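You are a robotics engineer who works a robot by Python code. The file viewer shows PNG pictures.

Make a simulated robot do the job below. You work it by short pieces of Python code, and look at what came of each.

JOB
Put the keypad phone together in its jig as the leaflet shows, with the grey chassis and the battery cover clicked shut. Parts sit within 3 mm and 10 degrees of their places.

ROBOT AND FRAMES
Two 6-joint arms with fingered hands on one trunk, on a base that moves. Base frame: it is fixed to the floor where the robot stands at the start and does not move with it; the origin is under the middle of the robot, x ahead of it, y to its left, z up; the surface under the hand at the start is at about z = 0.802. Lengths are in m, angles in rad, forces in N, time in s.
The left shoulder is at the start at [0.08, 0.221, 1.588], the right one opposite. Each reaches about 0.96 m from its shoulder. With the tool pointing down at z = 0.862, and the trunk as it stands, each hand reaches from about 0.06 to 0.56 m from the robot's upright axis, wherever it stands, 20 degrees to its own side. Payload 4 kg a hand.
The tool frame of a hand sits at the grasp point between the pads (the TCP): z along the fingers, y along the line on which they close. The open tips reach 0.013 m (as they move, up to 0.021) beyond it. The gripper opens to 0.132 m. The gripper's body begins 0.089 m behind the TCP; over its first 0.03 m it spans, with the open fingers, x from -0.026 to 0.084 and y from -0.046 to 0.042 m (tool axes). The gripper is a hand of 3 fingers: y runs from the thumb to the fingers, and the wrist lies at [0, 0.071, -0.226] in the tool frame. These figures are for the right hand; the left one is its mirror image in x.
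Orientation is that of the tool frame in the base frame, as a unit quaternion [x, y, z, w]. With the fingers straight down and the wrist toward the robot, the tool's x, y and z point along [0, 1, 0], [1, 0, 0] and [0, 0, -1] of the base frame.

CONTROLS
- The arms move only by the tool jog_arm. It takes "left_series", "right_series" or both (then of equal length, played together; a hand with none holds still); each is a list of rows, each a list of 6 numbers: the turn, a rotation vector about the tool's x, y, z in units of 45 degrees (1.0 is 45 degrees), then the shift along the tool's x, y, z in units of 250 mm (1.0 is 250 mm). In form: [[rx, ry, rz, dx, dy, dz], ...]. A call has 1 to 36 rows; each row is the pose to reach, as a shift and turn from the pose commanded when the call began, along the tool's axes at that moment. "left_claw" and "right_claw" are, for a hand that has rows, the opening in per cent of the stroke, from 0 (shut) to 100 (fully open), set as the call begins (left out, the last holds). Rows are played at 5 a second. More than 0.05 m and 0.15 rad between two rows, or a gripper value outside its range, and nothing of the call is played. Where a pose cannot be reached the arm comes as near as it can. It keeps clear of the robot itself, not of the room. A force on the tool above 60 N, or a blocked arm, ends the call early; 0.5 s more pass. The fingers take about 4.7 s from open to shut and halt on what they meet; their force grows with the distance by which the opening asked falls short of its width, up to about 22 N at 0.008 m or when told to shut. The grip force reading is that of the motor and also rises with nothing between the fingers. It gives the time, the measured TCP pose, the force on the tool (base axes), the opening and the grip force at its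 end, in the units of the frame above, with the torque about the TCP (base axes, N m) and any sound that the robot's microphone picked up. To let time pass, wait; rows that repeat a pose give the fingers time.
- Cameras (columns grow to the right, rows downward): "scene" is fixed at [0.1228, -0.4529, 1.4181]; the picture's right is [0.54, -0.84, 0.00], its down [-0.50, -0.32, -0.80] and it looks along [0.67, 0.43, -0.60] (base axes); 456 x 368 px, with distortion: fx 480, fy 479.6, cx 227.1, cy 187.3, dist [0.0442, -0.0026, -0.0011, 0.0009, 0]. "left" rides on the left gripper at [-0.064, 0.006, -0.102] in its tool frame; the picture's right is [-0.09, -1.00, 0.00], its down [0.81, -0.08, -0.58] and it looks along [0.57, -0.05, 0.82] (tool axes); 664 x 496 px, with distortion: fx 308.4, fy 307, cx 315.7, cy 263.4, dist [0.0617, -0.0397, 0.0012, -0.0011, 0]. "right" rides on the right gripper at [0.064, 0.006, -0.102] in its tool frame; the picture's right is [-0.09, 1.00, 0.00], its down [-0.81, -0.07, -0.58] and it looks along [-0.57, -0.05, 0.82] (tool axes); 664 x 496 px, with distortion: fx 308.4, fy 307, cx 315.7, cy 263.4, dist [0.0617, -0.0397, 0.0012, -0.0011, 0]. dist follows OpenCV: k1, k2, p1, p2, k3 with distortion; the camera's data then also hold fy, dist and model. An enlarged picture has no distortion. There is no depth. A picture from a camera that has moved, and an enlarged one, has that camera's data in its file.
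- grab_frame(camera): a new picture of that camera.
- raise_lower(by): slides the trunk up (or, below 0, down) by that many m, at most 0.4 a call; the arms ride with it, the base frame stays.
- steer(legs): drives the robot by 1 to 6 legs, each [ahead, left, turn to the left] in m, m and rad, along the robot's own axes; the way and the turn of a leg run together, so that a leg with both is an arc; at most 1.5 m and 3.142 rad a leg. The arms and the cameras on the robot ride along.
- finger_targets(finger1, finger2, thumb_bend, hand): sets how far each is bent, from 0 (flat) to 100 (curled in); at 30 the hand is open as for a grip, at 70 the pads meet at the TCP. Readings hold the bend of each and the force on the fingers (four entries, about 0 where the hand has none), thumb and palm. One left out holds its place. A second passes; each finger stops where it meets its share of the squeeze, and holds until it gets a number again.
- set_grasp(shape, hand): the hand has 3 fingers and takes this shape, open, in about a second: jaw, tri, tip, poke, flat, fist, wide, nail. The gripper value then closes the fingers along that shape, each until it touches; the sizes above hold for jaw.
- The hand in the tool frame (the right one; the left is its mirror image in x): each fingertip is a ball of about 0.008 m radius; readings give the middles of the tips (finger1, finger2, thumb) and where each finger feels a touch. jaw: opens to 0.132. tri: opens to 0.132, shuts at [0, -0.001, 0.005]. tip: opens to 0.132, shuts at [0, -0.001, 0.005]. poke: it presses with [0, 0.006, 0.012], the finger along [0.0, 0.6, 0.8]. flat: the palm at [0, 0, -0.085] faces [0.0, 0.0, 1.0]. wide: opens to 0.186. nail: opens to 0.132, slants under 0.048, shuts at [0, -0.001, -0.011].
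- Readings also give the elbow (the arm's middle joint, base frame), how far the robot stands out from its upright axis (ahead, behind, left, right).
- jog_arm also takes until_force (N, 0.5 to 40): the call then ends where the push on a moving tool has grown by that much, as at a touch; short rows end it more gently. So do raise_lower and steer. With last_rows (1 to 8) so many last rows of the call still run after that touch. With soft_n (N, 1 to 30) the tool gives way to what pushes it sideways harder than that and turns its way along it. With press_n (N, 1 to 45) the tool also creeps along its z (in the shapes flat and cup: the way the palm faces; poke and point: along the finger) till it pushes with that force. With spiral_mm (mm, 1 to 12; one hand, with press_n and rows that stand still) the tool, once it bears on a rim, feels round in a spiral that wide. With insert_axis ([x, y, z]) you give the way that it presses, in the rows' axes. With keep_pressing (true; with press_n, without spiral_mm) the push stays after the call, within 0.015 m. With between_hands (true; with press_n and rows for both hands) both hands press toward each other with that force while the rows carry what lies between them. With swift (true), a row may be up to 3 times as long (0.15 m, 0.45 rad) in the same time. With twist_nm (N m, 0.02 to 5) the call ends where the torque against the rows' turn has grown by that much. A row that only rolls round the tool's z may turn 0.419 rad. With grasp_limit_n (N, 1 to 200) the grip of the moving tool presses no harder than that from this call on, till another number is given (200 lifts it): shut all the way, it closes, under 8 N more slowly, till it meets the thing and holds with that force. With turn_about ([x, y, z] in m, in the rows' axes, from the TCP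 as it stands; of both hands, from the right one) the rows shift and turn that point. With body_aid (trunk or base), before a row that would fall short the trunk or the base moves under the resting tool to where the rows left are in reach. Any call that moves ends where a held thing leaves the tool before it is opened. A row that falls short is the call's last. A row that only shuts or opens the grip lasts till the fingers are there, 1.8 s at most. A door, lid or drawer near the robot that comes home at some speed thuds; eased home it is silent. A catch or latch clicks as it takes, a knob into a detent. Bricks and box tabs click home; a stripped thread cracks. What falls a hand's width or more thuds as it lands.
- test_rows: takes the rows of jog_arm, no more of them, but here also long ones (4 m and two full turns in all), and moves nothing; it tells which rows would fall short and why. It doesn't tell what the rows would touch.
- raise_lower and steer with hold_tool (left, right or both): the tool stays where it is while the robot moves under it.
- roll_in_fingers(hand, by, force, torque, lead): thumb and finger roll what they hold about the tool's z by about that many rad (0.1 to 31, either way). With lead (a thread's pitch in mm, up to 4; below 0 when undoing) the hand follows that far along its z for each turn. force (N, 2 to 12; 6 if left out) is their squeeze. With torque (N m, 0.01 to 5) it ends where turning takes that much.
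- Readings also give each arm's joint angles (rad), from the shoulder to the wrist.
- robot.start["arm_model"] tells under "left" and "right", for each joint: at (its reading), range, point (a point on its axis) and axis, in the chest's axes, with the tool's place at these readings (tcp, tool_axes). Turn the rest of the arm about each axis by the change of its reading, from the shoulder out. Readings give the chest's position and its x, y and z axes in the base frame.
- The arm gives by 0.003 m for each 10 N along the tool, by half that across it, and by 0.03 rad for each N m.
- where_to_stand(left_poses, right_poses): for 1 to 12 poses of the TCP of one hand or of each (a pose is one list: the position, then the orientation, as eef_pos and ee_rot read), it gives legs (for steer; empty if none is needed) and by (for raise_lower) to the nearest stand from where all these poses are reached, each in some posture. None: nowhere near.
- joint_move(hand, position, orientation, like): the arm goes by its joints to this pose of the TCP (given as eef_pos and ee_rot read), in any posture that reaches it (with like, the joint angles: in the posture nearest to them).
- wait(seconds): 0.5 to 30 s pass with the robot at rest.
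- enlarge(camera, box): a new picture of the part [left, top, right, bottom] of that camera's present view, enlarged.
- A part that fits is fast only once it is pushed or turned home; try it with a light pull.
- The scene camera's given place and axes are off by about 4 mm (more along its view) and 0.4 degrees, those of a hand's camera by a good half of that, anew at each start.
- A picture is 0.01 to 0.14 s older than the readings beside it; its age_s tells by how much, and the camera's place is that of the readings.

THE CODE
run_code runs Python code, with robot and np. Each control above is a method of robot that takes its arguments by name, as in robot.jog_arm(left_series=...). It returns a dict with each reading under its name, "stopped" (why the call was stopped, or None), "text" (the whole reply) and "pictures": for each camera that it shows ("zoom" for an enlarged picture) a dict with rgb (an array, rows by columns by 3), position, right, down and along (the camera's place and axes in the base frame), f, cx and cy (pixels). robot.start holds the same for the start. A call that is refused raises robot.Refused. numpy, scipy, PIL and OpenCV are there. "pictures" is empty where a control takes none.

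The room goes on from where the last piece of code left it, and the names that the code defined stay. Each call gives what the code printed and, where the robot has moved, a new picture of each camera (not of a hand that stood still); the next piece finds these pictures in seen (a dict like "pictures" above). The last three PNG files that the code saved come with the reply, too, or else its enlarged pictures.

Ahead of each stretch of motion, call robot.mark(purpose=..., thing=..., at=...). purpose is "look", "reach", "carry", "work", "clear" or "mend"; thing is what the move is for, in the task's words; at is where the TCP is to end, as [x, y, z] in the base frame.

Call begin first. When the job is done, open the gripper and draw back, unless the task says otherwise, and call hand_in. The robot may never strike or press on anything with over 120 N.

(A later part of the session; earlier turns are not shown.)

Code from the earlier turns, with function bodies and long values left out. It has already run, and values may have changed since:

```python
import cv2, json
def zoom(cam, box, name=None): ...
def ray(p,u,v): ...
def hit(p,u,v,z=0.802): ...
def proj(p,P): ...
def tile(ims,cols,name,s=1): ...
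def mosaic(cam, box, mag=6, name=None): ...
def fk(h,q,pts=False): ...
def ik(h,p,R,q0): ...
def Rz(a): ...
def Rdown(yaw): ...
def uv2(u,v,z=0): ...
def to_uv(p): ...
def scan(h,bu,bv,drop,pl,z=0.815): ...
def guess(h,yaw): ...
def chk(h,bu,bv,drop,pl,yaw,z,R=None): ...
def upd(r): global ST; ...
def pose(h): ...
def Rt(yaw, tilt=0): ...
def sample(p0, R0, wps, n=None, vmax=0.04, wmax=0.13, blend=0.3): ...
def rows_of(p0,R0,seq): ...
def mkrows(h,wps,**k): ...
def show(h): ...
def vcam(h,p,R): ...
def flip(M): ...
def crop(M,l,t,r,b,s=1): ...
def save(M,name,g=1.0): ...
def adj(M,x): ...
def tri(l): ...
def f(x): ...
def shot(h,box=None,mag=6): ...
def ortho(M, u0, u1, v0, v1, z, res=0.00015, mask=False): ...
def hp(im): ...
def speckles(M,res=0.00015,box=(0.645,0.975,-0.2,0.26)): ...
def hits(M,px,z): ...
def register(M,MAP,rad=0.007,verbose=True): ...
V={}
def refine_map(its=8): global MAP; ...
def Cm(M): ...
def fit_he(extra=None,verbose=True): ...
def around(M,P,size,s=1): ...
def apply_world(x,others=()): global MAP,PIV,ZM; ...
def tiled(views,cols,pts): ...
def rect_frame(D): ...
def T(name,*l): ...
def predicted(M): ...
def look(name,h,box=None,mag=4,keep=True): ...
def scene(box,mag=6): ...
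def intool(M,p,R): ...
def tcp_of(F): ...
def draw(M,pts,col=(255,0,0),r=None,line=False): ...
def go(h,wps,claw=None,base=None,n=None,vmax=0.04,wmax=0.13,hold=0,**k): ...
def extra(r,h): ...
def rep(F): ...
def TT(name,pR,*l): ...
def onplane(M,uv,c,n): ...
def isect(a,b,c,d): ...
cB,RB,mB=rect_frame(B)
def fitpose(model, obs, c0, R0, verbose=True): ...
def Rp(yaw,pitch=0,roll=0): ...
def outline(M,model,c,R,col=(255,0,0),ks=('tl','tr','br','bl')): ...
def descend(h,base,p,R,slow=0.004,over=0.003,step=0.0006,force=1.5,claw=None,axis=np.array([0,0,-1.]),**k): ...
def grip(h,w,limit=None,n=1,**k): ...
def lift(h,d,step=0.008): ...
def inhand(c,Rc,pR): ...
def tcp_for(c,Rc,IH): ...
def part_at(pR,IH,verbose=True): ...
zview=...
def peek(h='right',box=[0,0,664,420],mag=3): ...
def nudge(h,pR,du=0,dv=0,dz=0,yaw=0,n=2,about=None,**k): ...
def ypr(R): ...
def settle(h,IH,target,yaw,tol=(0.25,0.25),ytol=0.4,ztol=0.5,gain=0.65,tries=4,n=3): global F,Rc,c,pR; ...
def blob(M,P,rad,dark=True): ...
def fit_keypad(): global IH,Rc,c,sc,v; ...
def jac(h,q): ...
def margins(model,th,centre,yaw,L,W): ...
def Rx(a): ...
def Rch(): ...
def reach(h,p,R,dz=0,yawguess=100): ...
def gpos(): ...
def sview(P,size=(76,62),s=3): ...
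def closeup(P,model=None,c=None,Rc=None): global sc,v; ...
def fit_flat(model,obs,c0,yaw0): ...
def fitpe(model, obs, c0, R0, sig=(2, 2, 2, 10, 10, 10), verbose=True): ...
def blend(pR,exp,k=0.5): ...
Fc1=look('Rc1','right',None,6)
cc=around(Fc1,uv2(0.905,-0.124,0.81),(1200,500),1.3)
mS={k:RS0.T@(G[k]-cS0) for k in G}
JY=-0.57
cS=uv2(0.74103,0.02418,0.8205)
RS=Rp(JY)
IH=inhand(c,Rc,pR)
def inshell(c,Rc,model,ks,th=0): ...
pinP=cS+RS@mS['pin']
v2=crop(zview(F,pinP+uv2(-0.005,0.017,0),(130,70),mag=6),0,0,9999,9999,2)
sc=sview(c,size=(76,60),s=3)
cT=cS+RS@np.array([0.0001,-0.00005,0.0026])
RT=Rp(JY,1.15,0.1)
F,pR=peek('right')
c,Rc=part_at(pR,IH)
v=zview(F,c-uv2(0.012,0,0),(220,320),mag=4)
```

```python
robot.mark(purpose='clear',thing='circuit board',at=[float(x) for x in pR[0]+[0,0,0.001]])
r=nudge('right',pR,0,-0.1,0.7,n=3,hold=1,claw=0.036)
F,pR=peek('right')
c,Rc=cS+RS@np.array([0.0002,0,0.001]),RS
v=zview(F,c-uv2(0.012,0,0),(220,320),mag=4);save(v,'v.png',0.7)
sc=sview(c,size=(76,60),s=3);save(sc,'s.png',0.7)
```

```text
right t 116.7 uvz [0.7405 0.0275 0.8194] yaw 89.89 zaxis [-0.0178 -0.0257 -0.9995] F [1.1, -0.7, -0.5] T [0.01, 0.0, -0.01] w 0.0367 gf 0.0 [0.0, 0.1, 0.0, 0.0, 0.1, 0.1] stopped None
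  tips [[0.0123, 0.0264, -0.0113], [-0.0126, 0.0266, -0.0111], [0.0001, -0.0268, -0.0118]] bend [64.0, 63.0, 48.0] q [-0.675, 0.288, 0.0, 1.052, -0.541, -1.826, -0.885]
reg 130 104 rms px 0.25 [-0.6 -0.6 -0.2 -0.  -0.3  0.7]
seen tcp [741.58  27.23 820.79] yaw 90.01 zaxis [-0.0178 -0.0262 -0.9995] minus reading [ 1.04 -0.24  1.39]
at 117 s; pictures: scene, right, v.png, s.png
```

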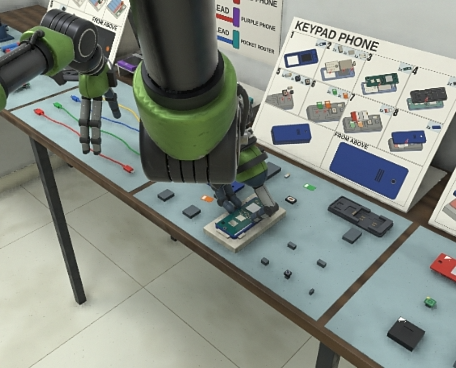

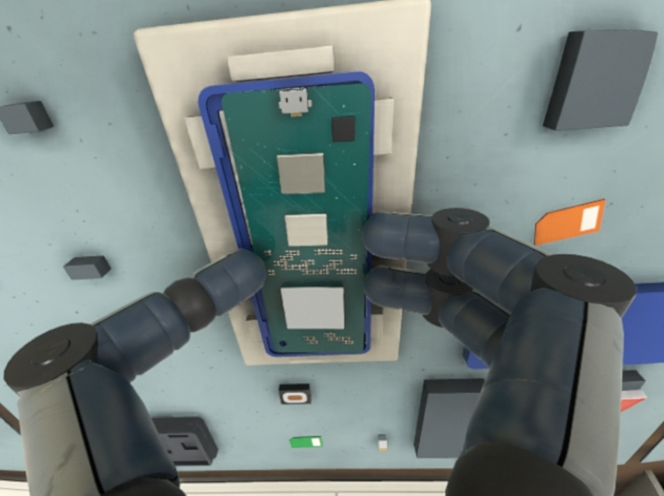

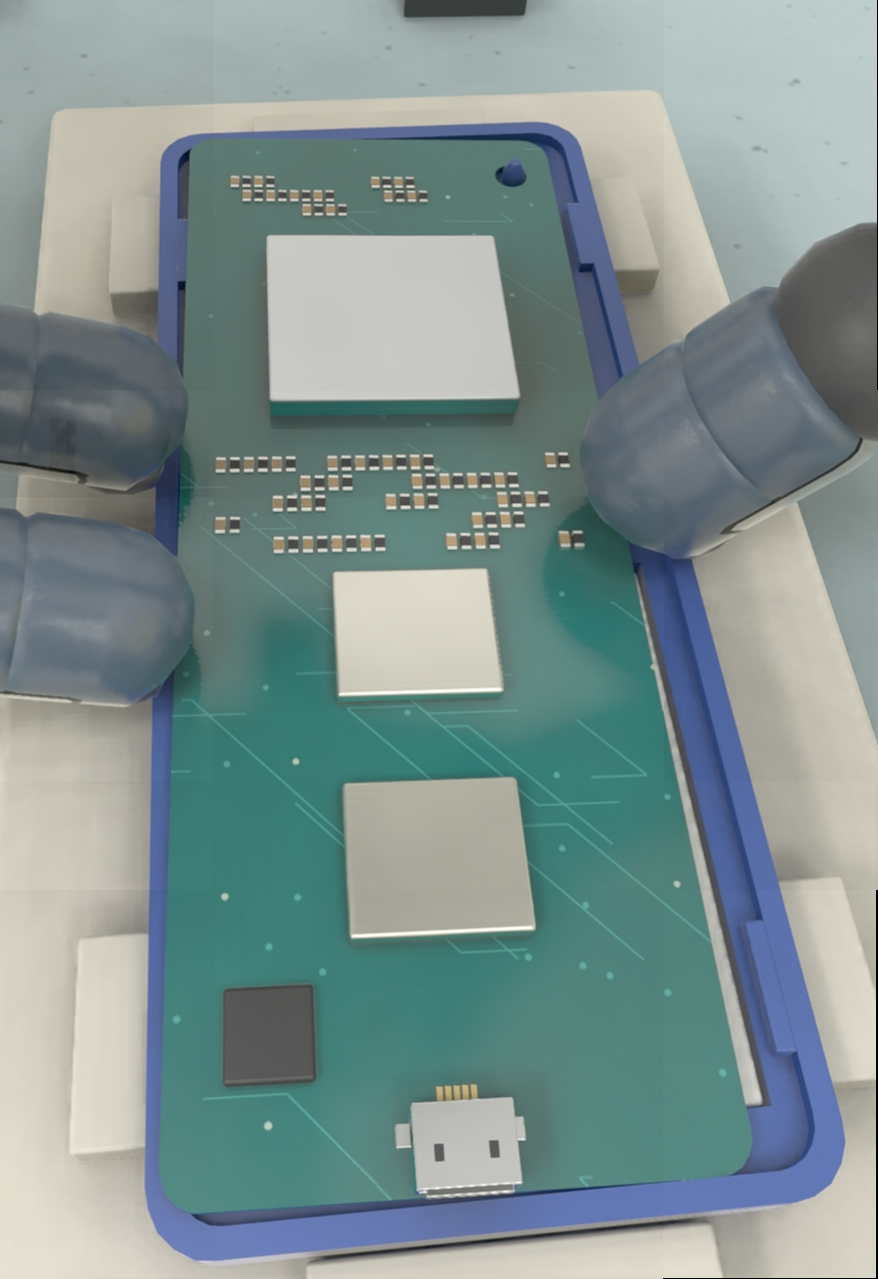

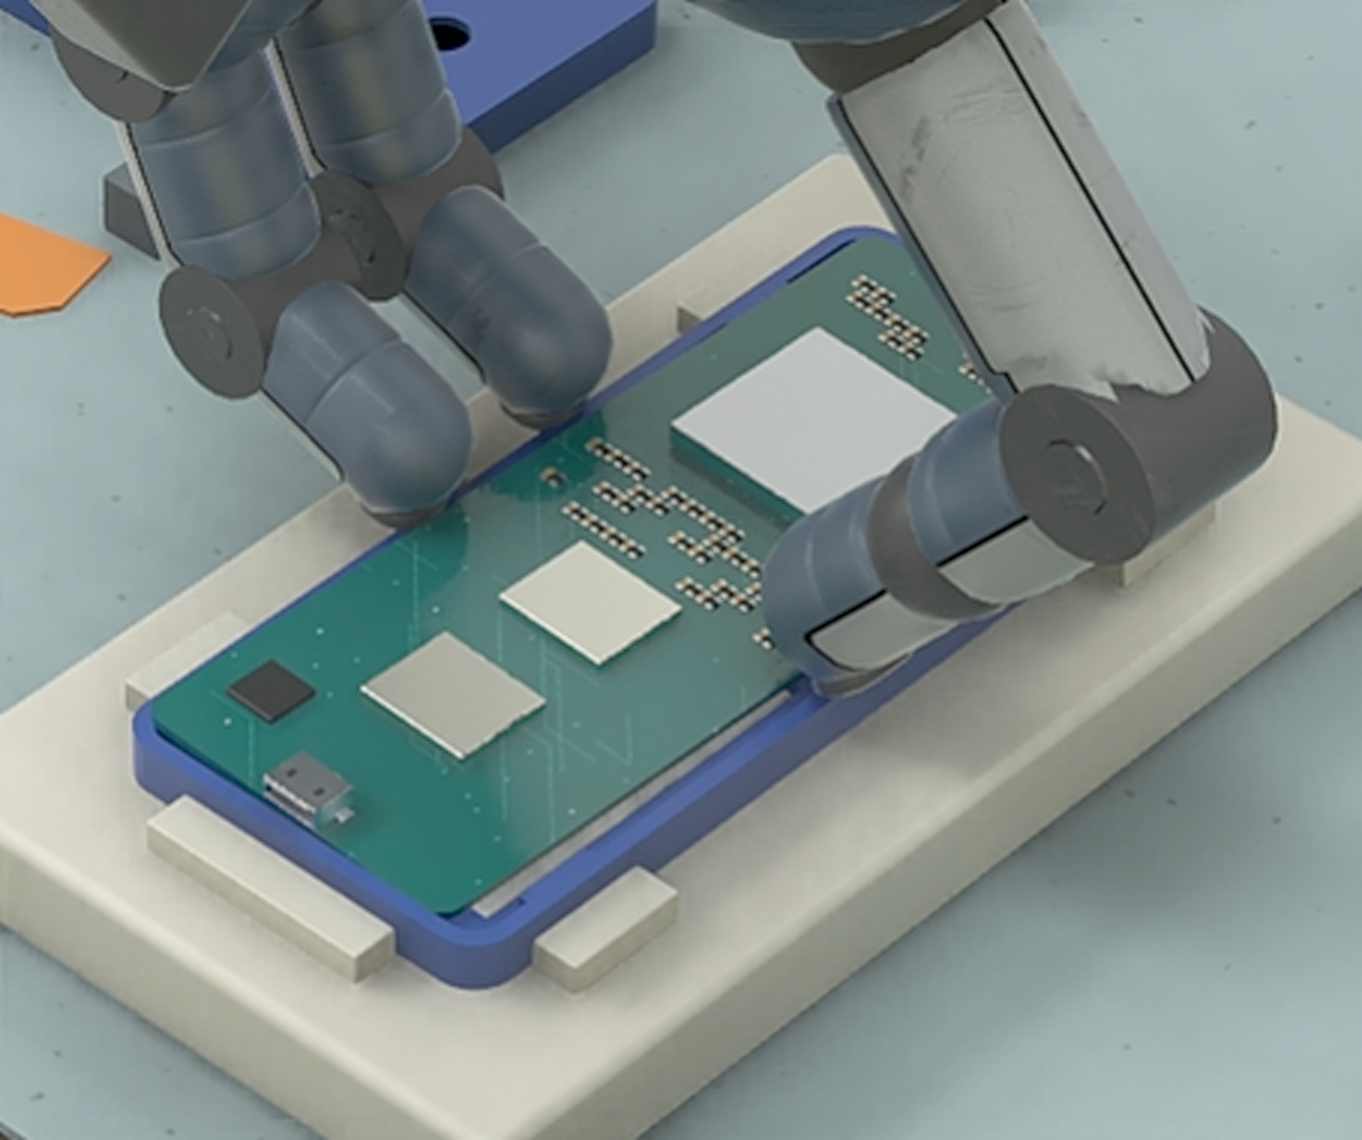

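```python
ov=dict(s1=(267,236),s2=(494,236),s3=(520,399),s4=(270,401),a1=(332,571),a2=(488,569),a3=(503,691),a4=(337,696),b1=(343,784),b2=(516,778),b3=(535,930),b4=(349,937),hole=(511,175))
os_=dict(s1=(818,327),s4=(671,424),a1=(582,541),a2=(681,608),a3=(599,663),a4=(500,596),b1=(445,632),b2=(545,700),b3=(460,756),b4=(360,688))
c,Rc=fitpose(mB,[(k,v,o) for k,o in ov.items()]+[(k,sc,o) for k,o in os_.items()],c,Rc)
inshell(c,Rc,mB,['tl','tr','bl','br','hole'],0.001)
Pn=uv2(0.741,0.048,0.823)
s2=around(sview(Pn,s=1),Pn,(180,130),8);save(s2,'s2.png',0.6)
v2=crop(zview(F,Pn,(80,120),mag=6),0,0,9999,9999,2);save(v2,'v2.png',0.5)
Lq=look('Lq','left',[100,360,330,496],6)
l2=around(Lq,Pn,(600,400),2);save(l2,'l2.png',0.6)
```

```text
centre [741.36  26.17 822.24] ypr [-1.84  0.09  1.7 ] rms 1.0 max 2.7
  tl [58.1  22.83  1.31]
  tr [ 57.04 -21.22   0.  ]
  bl [-56.47  25.09   1.48]
  br [-57.45 -18.62   0.18]
  hole [ 50.69 -16.     0.3 ]
reg 140 129 rms px 0.16 [-0.1 -1.   0.4 -0.3 -0.9  0.5]
at 117 s; pictures: s2.png, v2.png, l2.png
```

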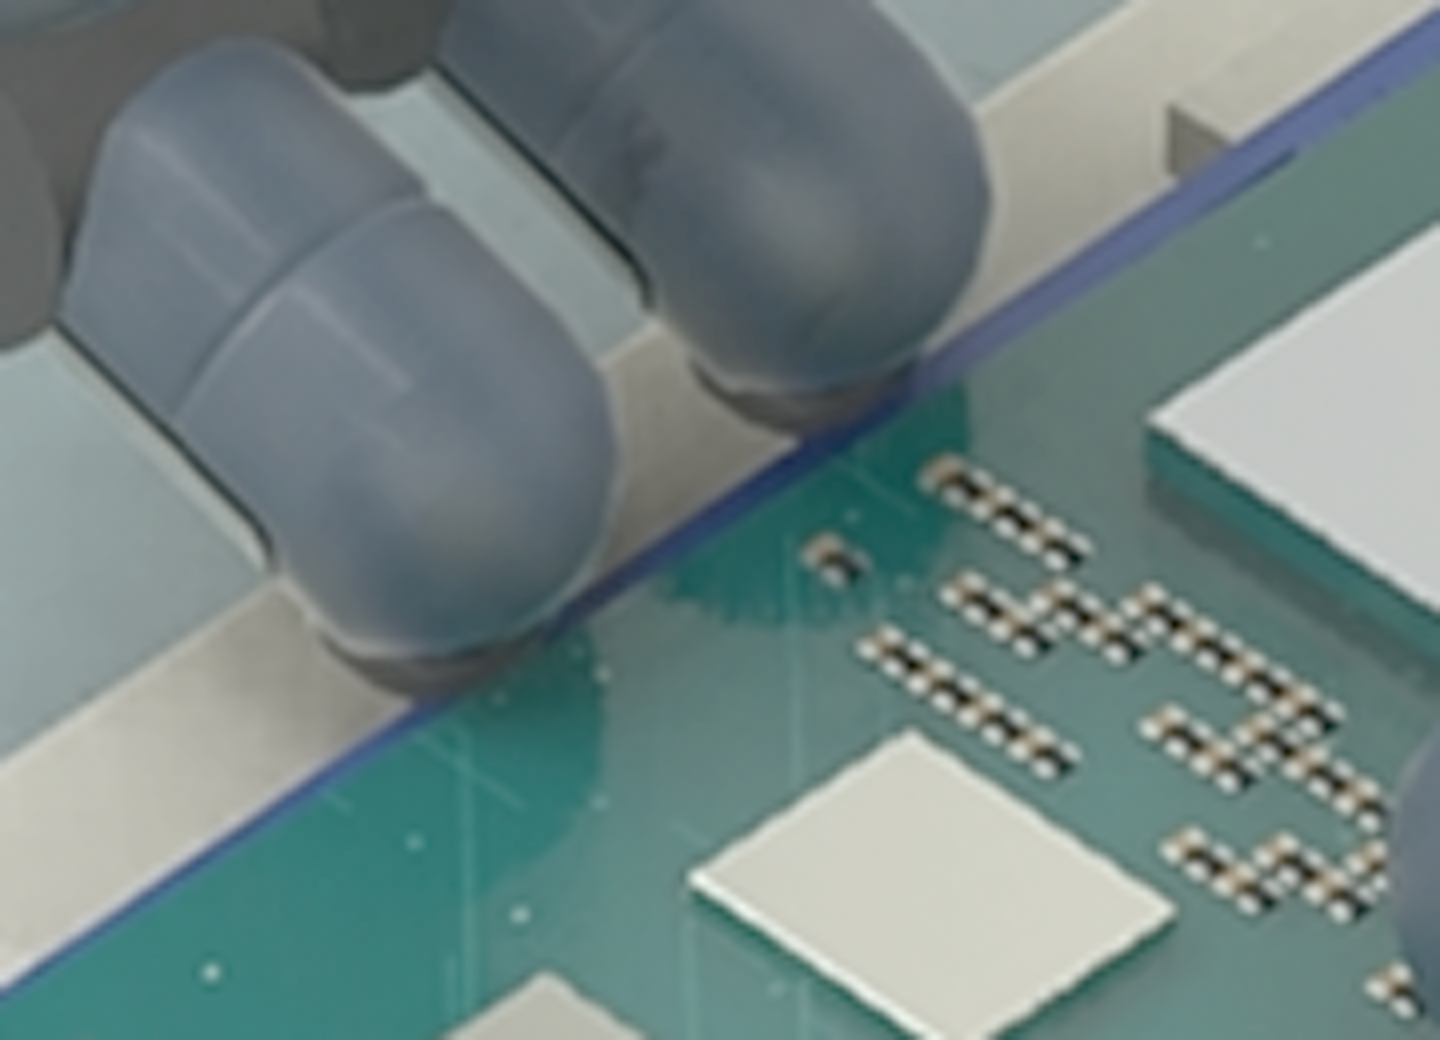

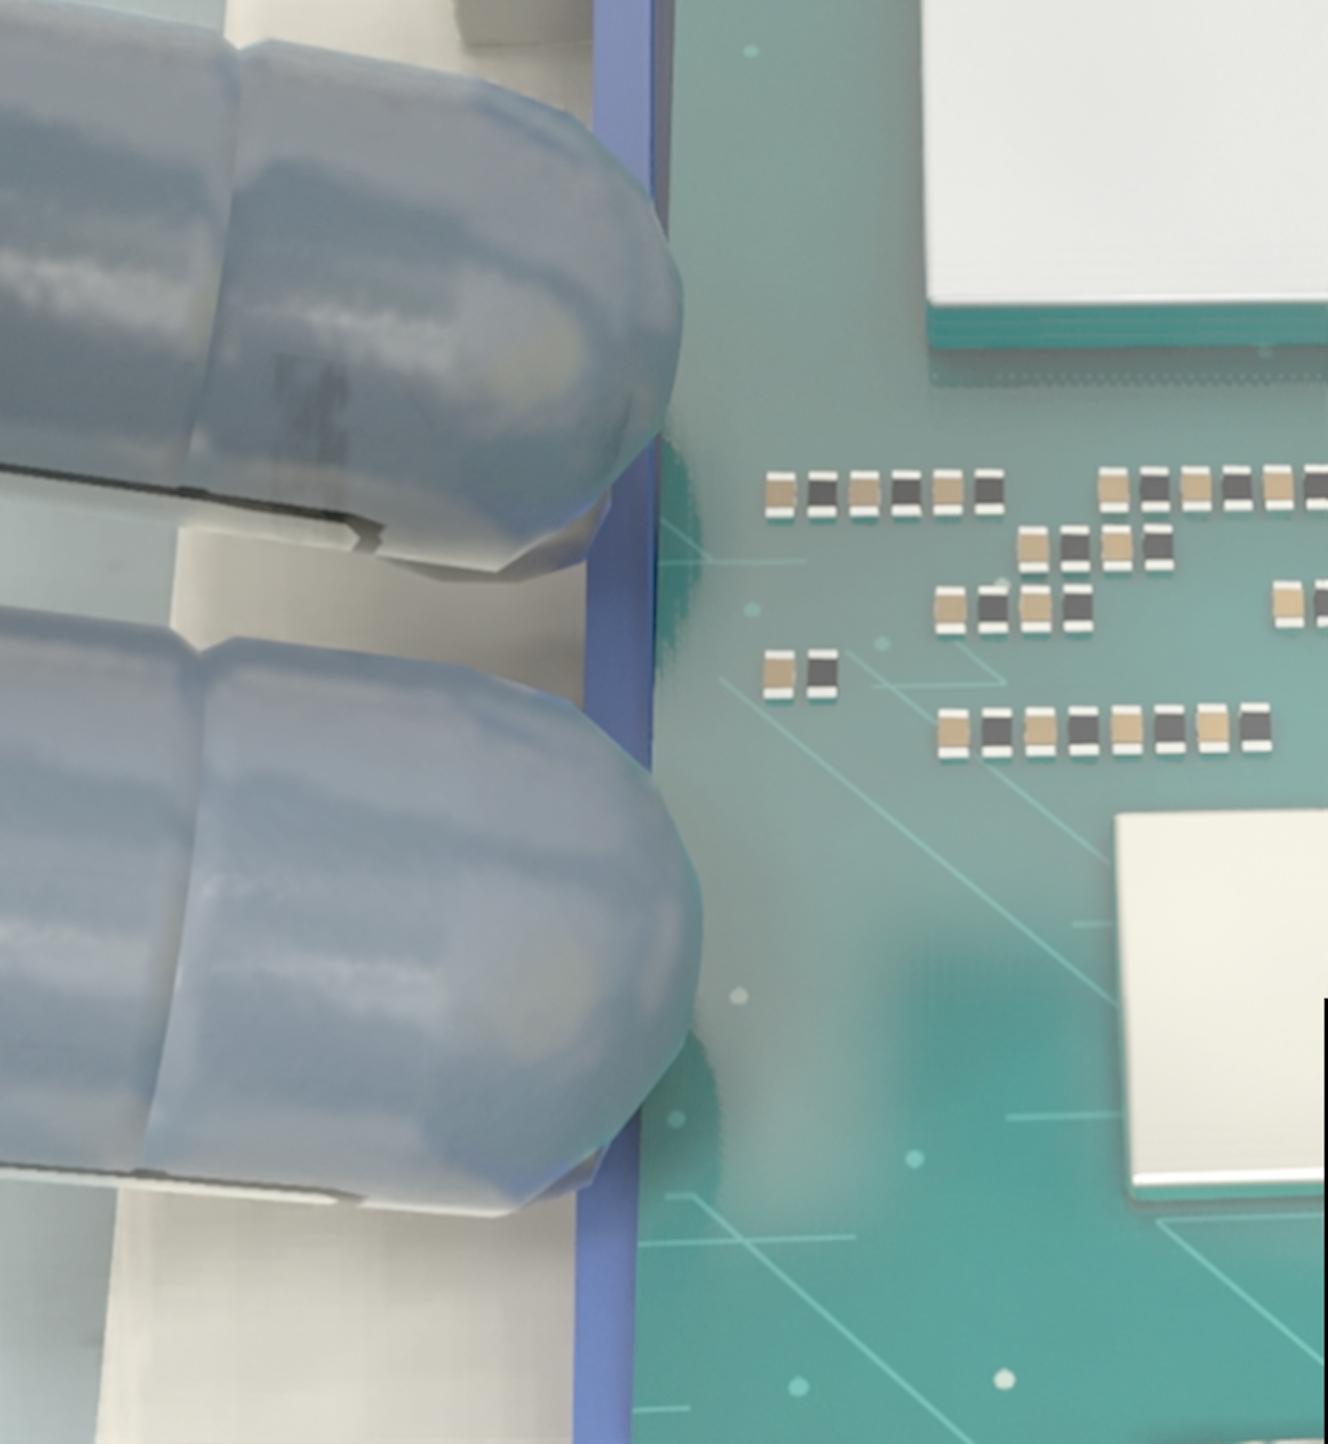

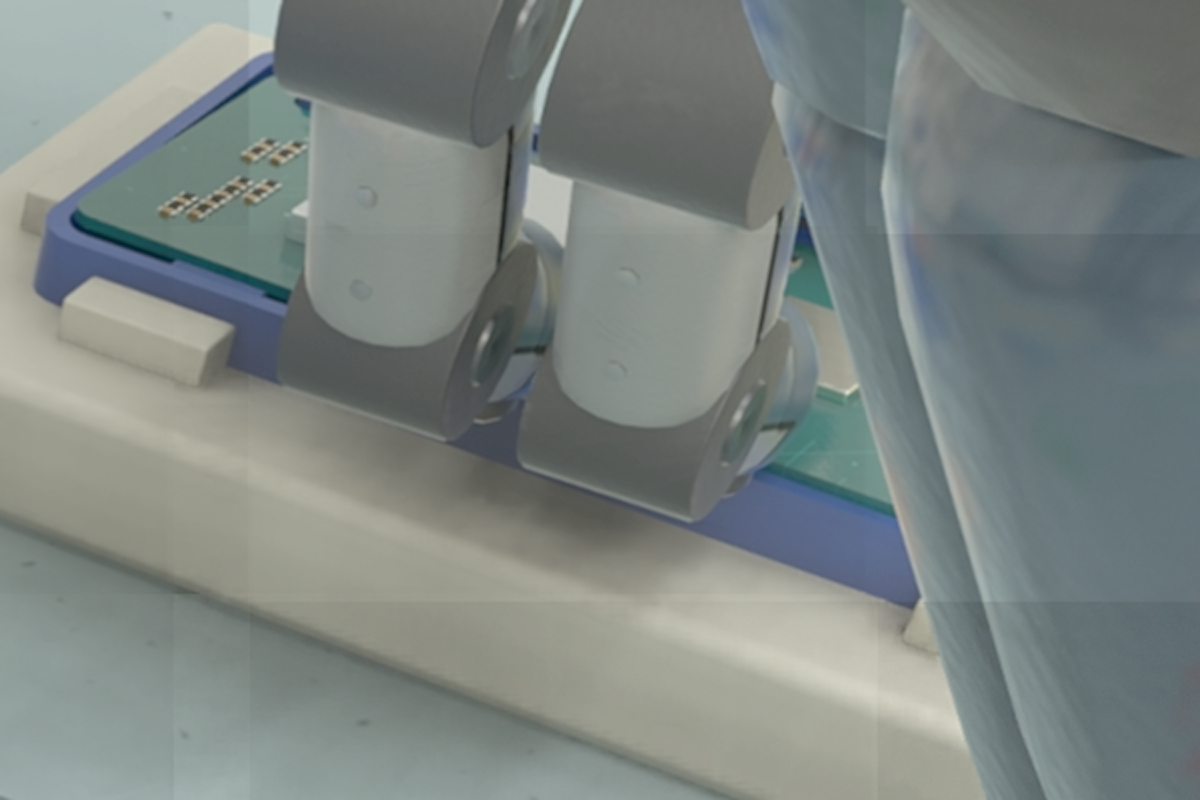

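```python
robot.mark(purpose='mend',thing='circuit board',at=[float(x) for x in pR[0]+uv2(0,-0.0034,0)])
r=nudge('right',pR,0,-3.4,0,n=6,hold=1,until_force=2.0)
F,pR=peek('right')
c,Rc=cS+RS@np.array([0.0002,0,0.001]),RS
v=zview(F,c-uv2(0.012,0,0),(220,320),mag=4);save(v,'v.png',0.7)
sc=sview(c,size=(76,60),s=3);save(sc,'s.png',0.7)
```

```text
right t 118.4 uvz [0.7427 0.0238 0.8209] yaw 90.00 zaxis [-0.0198 -0.0259 -0.9995] F [0.4, -0.5, -1.0] T [-0.03, -0.01, 0.0] w 0.0362 gf 0.0 [0.0, 0.0, 0.1, 0.0, 0.0, 0.0] stopped None
  tips [[0.0123, 0.0264, -0.0113], [-0.012, 0.0263, -0.0108], [0.0001, -0.0268, -0.0118]] bend [64.0, 64.0, 48.0] q [-0.668, 0.279, 0.0, 1.066, -0.545, -1.827, -0.894]
reg 134 108 rms px 0.31 [ 0.4 -1.1 -0.6  0.3 -0.1  1.1]
seen tcp [741.53  23.11 821.09] yaw 90.01 zaxis [-0.0182 -0.0262 -0.9995] minus reading [-1.19 -0.69  0.19]
at 118 s; pictures: scene, right, v.png, s.png
```

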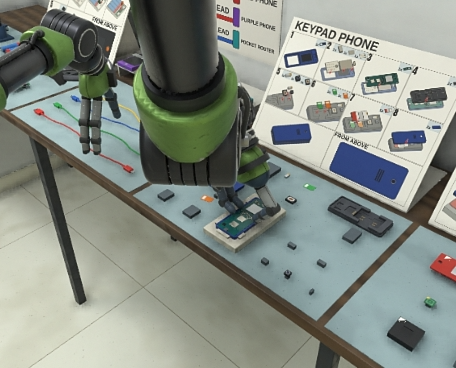

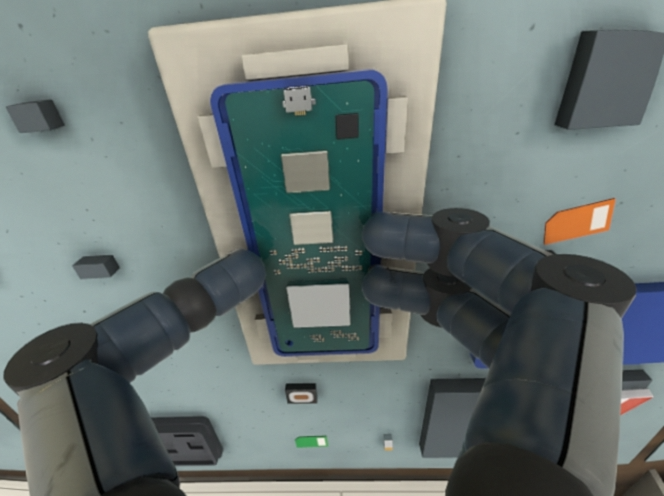

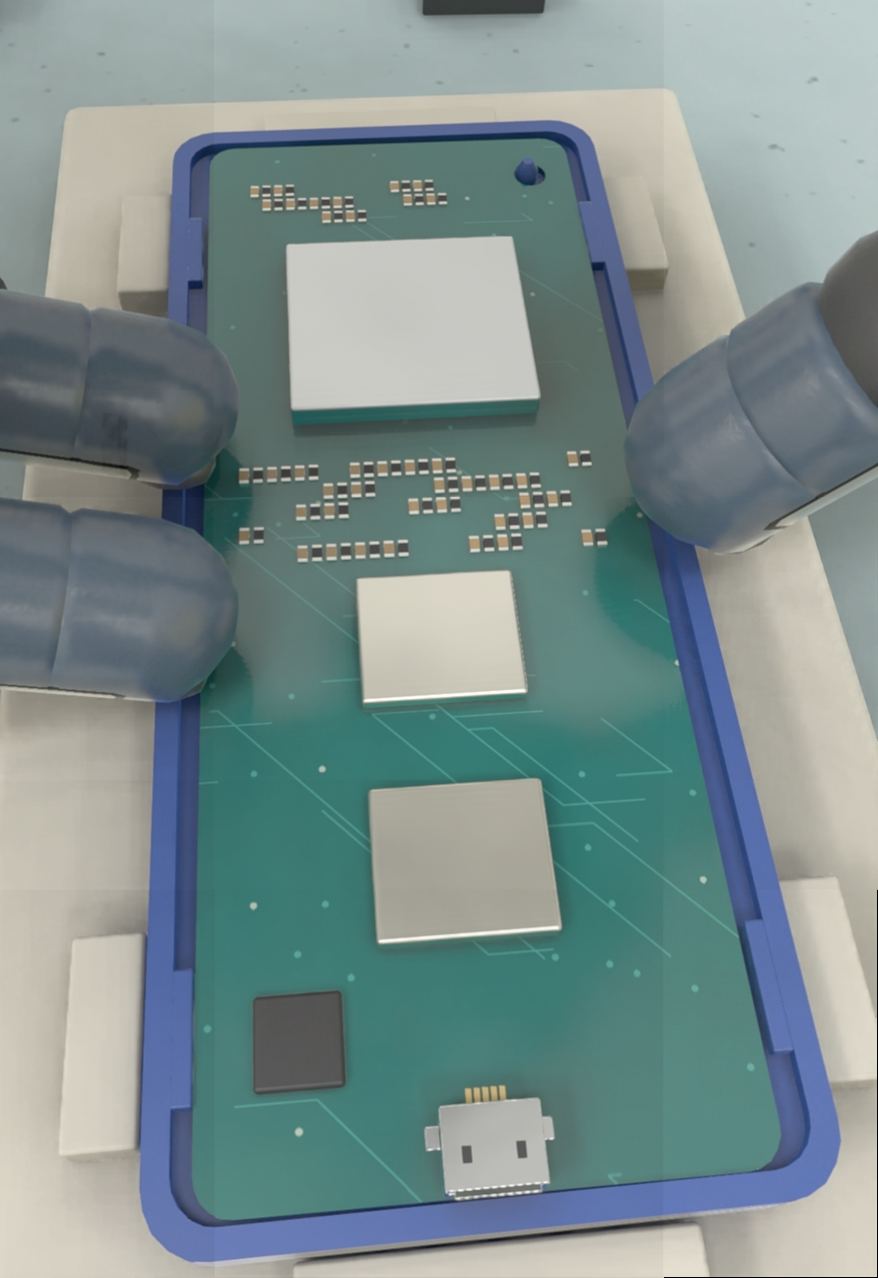

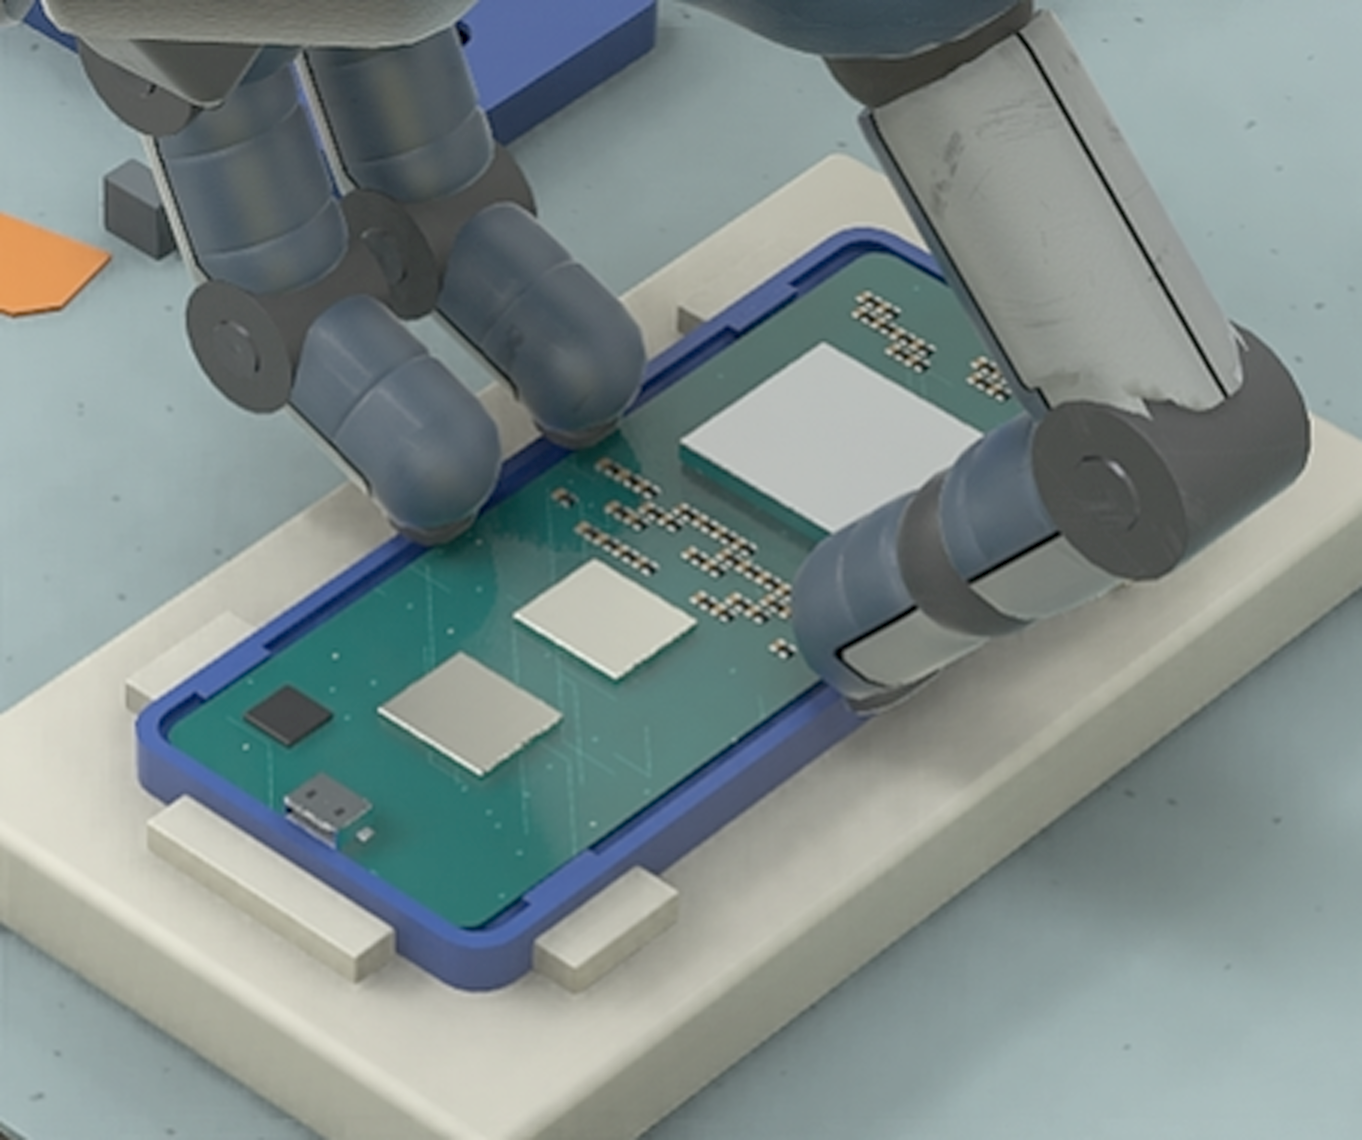

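```python
ov=dict(s1=(286,244),s2=(512,237),s3=(540,399),s4=(292,409),a1=(356,578),a2=(511,571),a3=(527,691),a4=(363,702),b1=(369,790),b2=(541,779),b3=(561,930),b4=(377,942),hole=(530,174))
os_=dict(s1=(825,343),s4=(680,441),a1=(595,560),a2=(696,622),a3=(616,678),a4=(514,614),b1=(462,653),b2=(563,718),b3=(480,774),b4=(378,710))
c,Rc=fitpose(mB,[(k,v,o) for k,o in ov.items()]+[(k,sc,o) for k,o in os_.items()],c,Rc)
inshell(c,Rc,mB,['tl','tr','bl','br','hole'],0.001)
Pc=uv2(0.905,-0.124,0.81)
for k,M in V.items():
    try:
        q=proj(M,Pc)[0];d=(Pc-M['position'])@M['along']
        if 0<q[0]<M['rgb'].shape[1] and 0<q[1]<M['rgb'].shape[0]: print(k,q.round(),M['rgb'].shape,'px/mm %.1f'%(M['f']/d/1000),(to_uv(M['position'])*1000).round())
    except Exception as e: print(k,e)
sC=sview(Pc,size=(76,56),s=3);save(sC,'s.png',0.5)
```

```text
centre [741.24  24.07 821.34] ypr [-0.72 -0.01  0.11] rms 1.2 max 2.9
  tl [57.59 21.84 -0.12]
  tr [ 57.39 -22.25  -0.2 ]
  bl [-57.    21.86  -0.13]
  br [-57.13 -21.88  -0.21]
  hole [ 50.94 -17.15  -0.06]
R1 [2438.  199.] (1517, 2964, 3) px/mm 4.4 [ 570.  -83. 1074.]
S1 [1244.  483.] (1026, 1495, 3) px/mm 3.1 [ 201. -430. 1419.]
S0 [1244.  483.] (1026, 1495, 3) px/mm 3.1 [ 201. -430. 1419.]
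Lf1 [939. 152.] (1254, 1622, 3) px/mm 3.2 [ 584.  417. 1083.]
R2 [2620.  238.] (1961, 3496, 3) px/mm 5.3 [ 618.  -82. 1016.]
Lf2 [1155.   80.] (1346, 1797, 3) px/mm 3.6 [ 634.  418. 1024.]
R0 [185. 423.] (801, 1515, 3) px/mm 5.2 [ 646. -134. 1088.]
R3 [1215.  202.] (1176, 1809, 3) px/mm 3.0 [ 605. -163.  896.]
R4 [955. 112.] (1235, 1931, 3) px/mm 3.5 [ 643. -109.  915.]
R12 [1713.    9.] (1359, 2140, 3) px/mm 4.1 [694.  36. 929.]
Rv13 [1720.    3.] (1359, 2140, 3) px/mm 4.1 [695.  36. 924.]
Lk [1155.   79.] (1346, 1797, 3) px/mm 3.6 [ 634.  418. 1024.]
Rv47 [1809.   84.] (1359, 2140, 3) px/mm 4.5 [720.  33. 927.]
Rv48 [1818.   75.] (1359, 2140, 3) px/mm 4.5 [720.  33. 924.]
Rv49 [1822.   71.] (1359, 2140, 3) px/mm 4.5 [720.  33. 923.]
Rv50 [1820.   71.] (1359, 2140, 3) px/mm 4.5 [720.  32. 923.]
Rv51 [1819.   70.] (1359, 2140, 3) px/mm 4.5 [720.  32. 923.]
Rv52 [1820.   71.] (1359, 2140, 3) px/mm 4.5 [720.  32. 923.]
Rv58 [1327.   72.] (1359, 2140, 3) px/mm 4.2 [719. -61. 954.]
Rc1 [2670.  660.] (3247, 4305, 3) px/mm 8.5 [719. -61. 954.]
Lc1 [2824.   71.] (3247, 4305, 3) px/mm 3.7 [ 634.  418. 1003.]
Sc1 [1244.  273.] (846, 1614, 3) px/mm 3.1 [ 201. -430. 1419.]
at 118 s; pictures: s.png
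```

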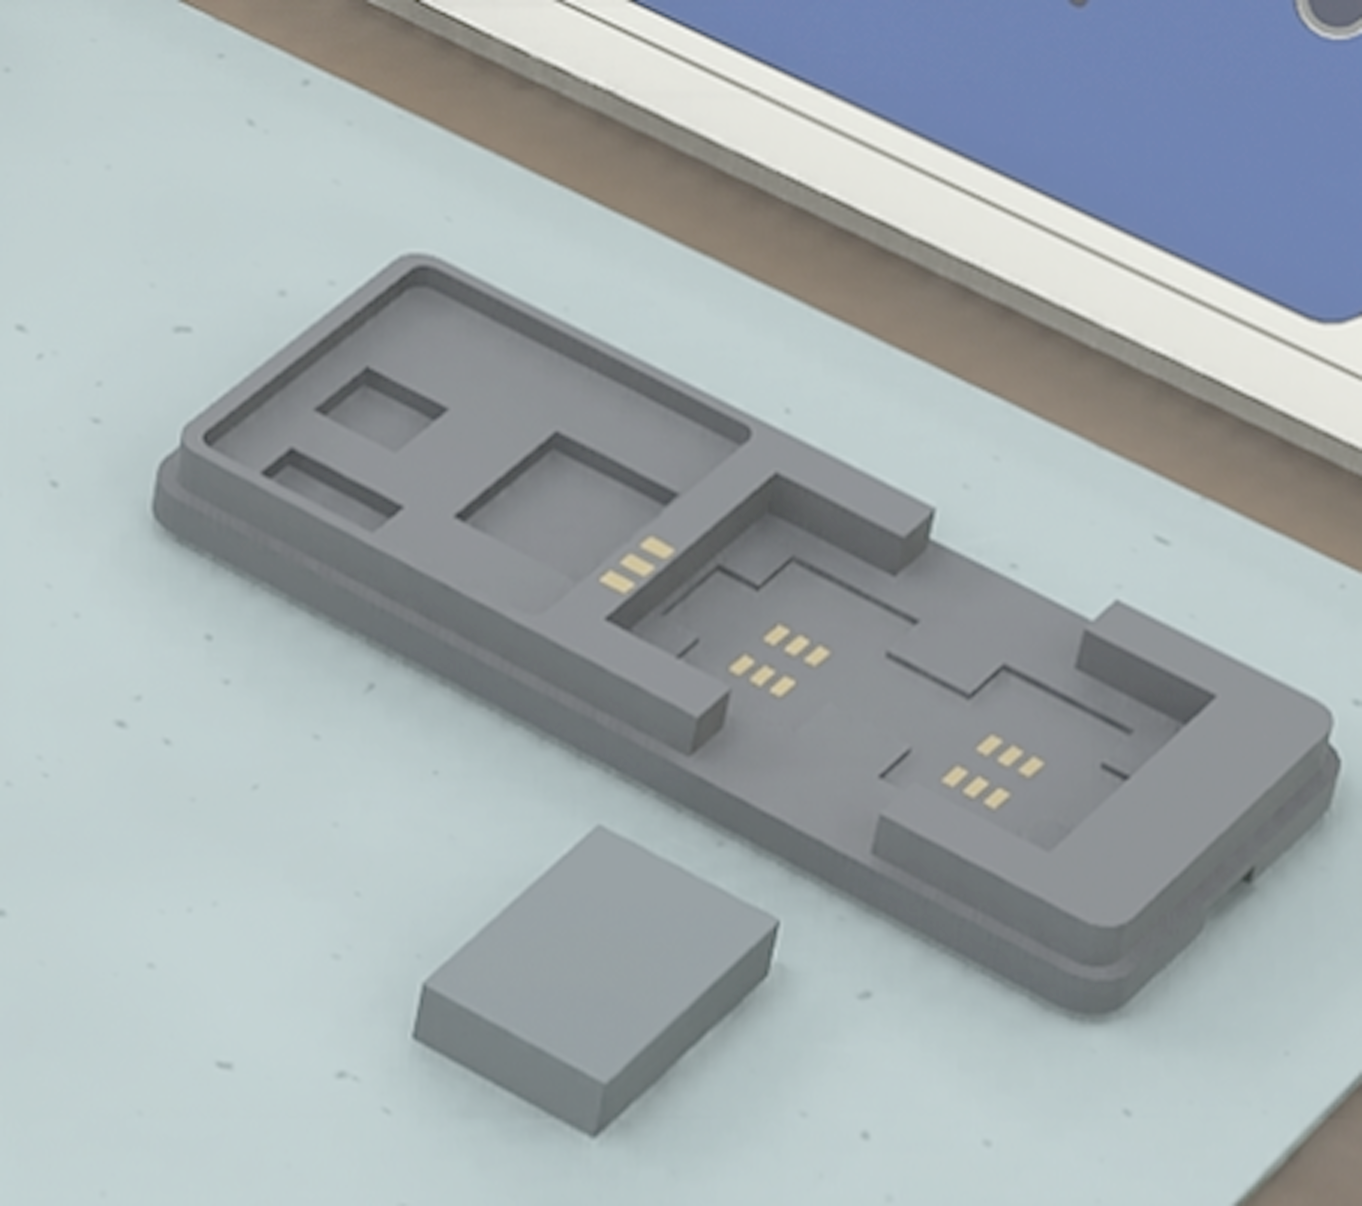

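```python
pc=dict(cm_tr=((244,267),(367,368)),cm_br=((361,264),(448,410)),cm_tl=((252,344),(314,409)),cm_bl=((371,341),(396,451)),
mo_tr=((278,399),(292,448)),mo_br=((446,395),(403,508)),sp_tr=((472,227),(556,432)),sp_tl=((497,376),(455,517)),
bb_tr=((709,145),(777,474)),bb_tl=((771,393),(606,619)),bb_br=((1265,135),(1215,696)),bb_bl=((1368,377),(1048,850)),
gR1o=((862,97),(935,508)),gR1i=((874,142),(903,538)),gR2o=((1087,94),(1117,600)),gR2i=((1102,137),(1084,630)),gL1i=((950,391),(729,684)),gL1o=((965,442),(695,715)),gL2i=((1195,384),(913,782)),gL2o=((1214,436),(878,814)),
s1_tr=((769,229),(793,557)),s1_br=((931,226),(919,621)),s2_tr=((1036,224),(1003,665)),s2_br=((1196,221),(1133,731)),ch_r1=((944,272),(886,654)),ch_r2=((1050,270),(970,695)),ch_l2=((1088,360),(909,749)),s2_tl=((1102,404),(879,777)),
g1=((718,286),(658,547)),g2=((726,315),(638,564)),g3=((733,345),(617,582)),
p1=((871,317),(797,645)),p2=((885,367),(762,676)),p3=((1142,311),(1010,756)),p4=((1160,360),(976,787)),gL1b=((950,493),(692,754)),gL2b=((1194,487),(872,851)))
C3={k:T(k,(cc,a_),(sC,b_)) for k,(a_,b_) in pc.items()}
```

```text
cm_tr [914.68 -75.93 810.68] res [0.1, 0.1] 
cm_br [914.41 -86.6  810.77] res [0.6, 0.4] 
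cm_tl [904.03 -75.79 810.86] res [1.1, 0.8] 
cm_bl [904.01 -86.41 810.78] res [1.2, 0.9] 
mo_tr [897.06 -77.53 810.47] res [0.2, 0.1] 
mo_br [896.32 -92.26 810.75] res [0.7, 0.6] 
sp_tr [919.26 -97.41 810.74] res [0.3, 0.2] 
sp_tl [899.05 -97.14 810.48] res [0.4, 0.3] 
bb_tr [ 926.26 -120.47  813.51] res [0.4, 0.3] 
bb_tl [ 891.77 -119.93  813.55] res [0.9, 0.6] 
bb_br [ 924.79 -173.88  813.93] res [0.2, 0.2] 
bb_bl [ 890.51 -173.26  813.93] res [0.6, 0.4] 
gR1o [ 932.36 -136.28  813.92] res [0.1, 0.1] 
gR1i [ 925.86 -136.18  813.6 ] res [0.4, 0.3] 
gR2o [ 932.14 -158.37  813.74] res [0.1, 0.0] 
gR2i [ 925.47 -158.18  813.64] res [1.2, 0.9] 
gL1i [ 890.63 -135.46  814.12] res [2.0, 1.5] 
gL1o [ 884.09 -135.34  813.99] res [0.4, 0.3] 
gL2i [ 890.55 -157.54  813.82] res [0.4, 0.3] 
gL2o [ 883.78 -157.38  813.74] res [0.8, 0.6] 
s1_tr [ 921.45 -126.35  807.98] res [0.5, 0.4] 
s1_br [ 921.04 -141.98  808.11] res [0.0, 0.0] 
s2_tr [ 920.86 -152.25  808.05] res [0.5, 0.4] 
s2_br [ 920.42 -167.89  808.2 ] res [0.0, 0.0] 
ch_r1 [ 914.49 -141.9   807.7 ] res [2.4, 1.9] 
ch_r2 [ 914.27 -152.06  807.85] res [0.9, 0.7] 
ch_l2 [ 900.93 -152.16  808.51] res [1.2, 0.9] 
s2_tl [ 895.07 -152.03  808.33] res [0.2, 0.2] 
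g1 [ 905.98 -117.72  813.7 ] res [0.9, 0.7] 
g2 [ 901.88 -117.71  813.8 ] res [0.9, 0.7] 
g3 [ 897.79 -117.62  813.78] res [0.1, 0.1] 
p1 [ 909.55 -133.96  807.13] res [0.2, 0.1] 
p2 [ 902.55 -133.84  807.08] res [0.4, 0.3] 
p3 [ 909.08 -159.88  807.11] res [0.1, 0.1] 
p4 [ 902.15 -159.76  807.1 ] res [0.3, 0.2] 
gL1b [ 884.69 -135.65  808.21] res [1.7, 1.3] 
gL2b [ 883.98 -157.55  808.35] res [1.2, 1.0]
at 118 s; pictures: none, as the robot has not moved
```

```python
def orthoF(M,c,R,x0,x1,y0,y1,z,res=0.1):
    # part frame in mm: +x up, +y left
    C=np.stack([M['right'],M['down'],M['along']]);K=np.array([[M['f'],0,M['cx']],[0,M['f'],M['cy']],[0,0,1]])
    H=K@C@np.stack([-R[:,1]*res/1000,-R[:,0]*res/1000,c+R@np.array([x1,y1,z])/1000-M['position']],1)
    return cv2.warpPerspective(M['rgb'],H,(int(round((y1-y0)/res)),int(round((x1-x0)/res))),flags=cv2.INTER_CUBIC|cv2.WARP_INVERSE_MAP)
def gam(o,g=0.5): return (255*(o/255.)**g).astype(np.uint8)
cC=uv2(0.9086,-0.124,0.8138);RC=Rp(88.55)
tile([gam(orthoF(M,cC,RC,-66,66,-32,32,z),0.45) for M,z in((Fc1,0),(Fc1,-5.7),(sC,0))],3,'o.png')
tile([gam(orthoF(M,cC,RC,-66,66,-32,32,z),0.45) for M,z in((Fc1,-11.8),(V['R0'],-5.7),(sC,-5.7))],3,'o2.png')
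```

```text
at 118 s; pictures: o.png, o2.png
```

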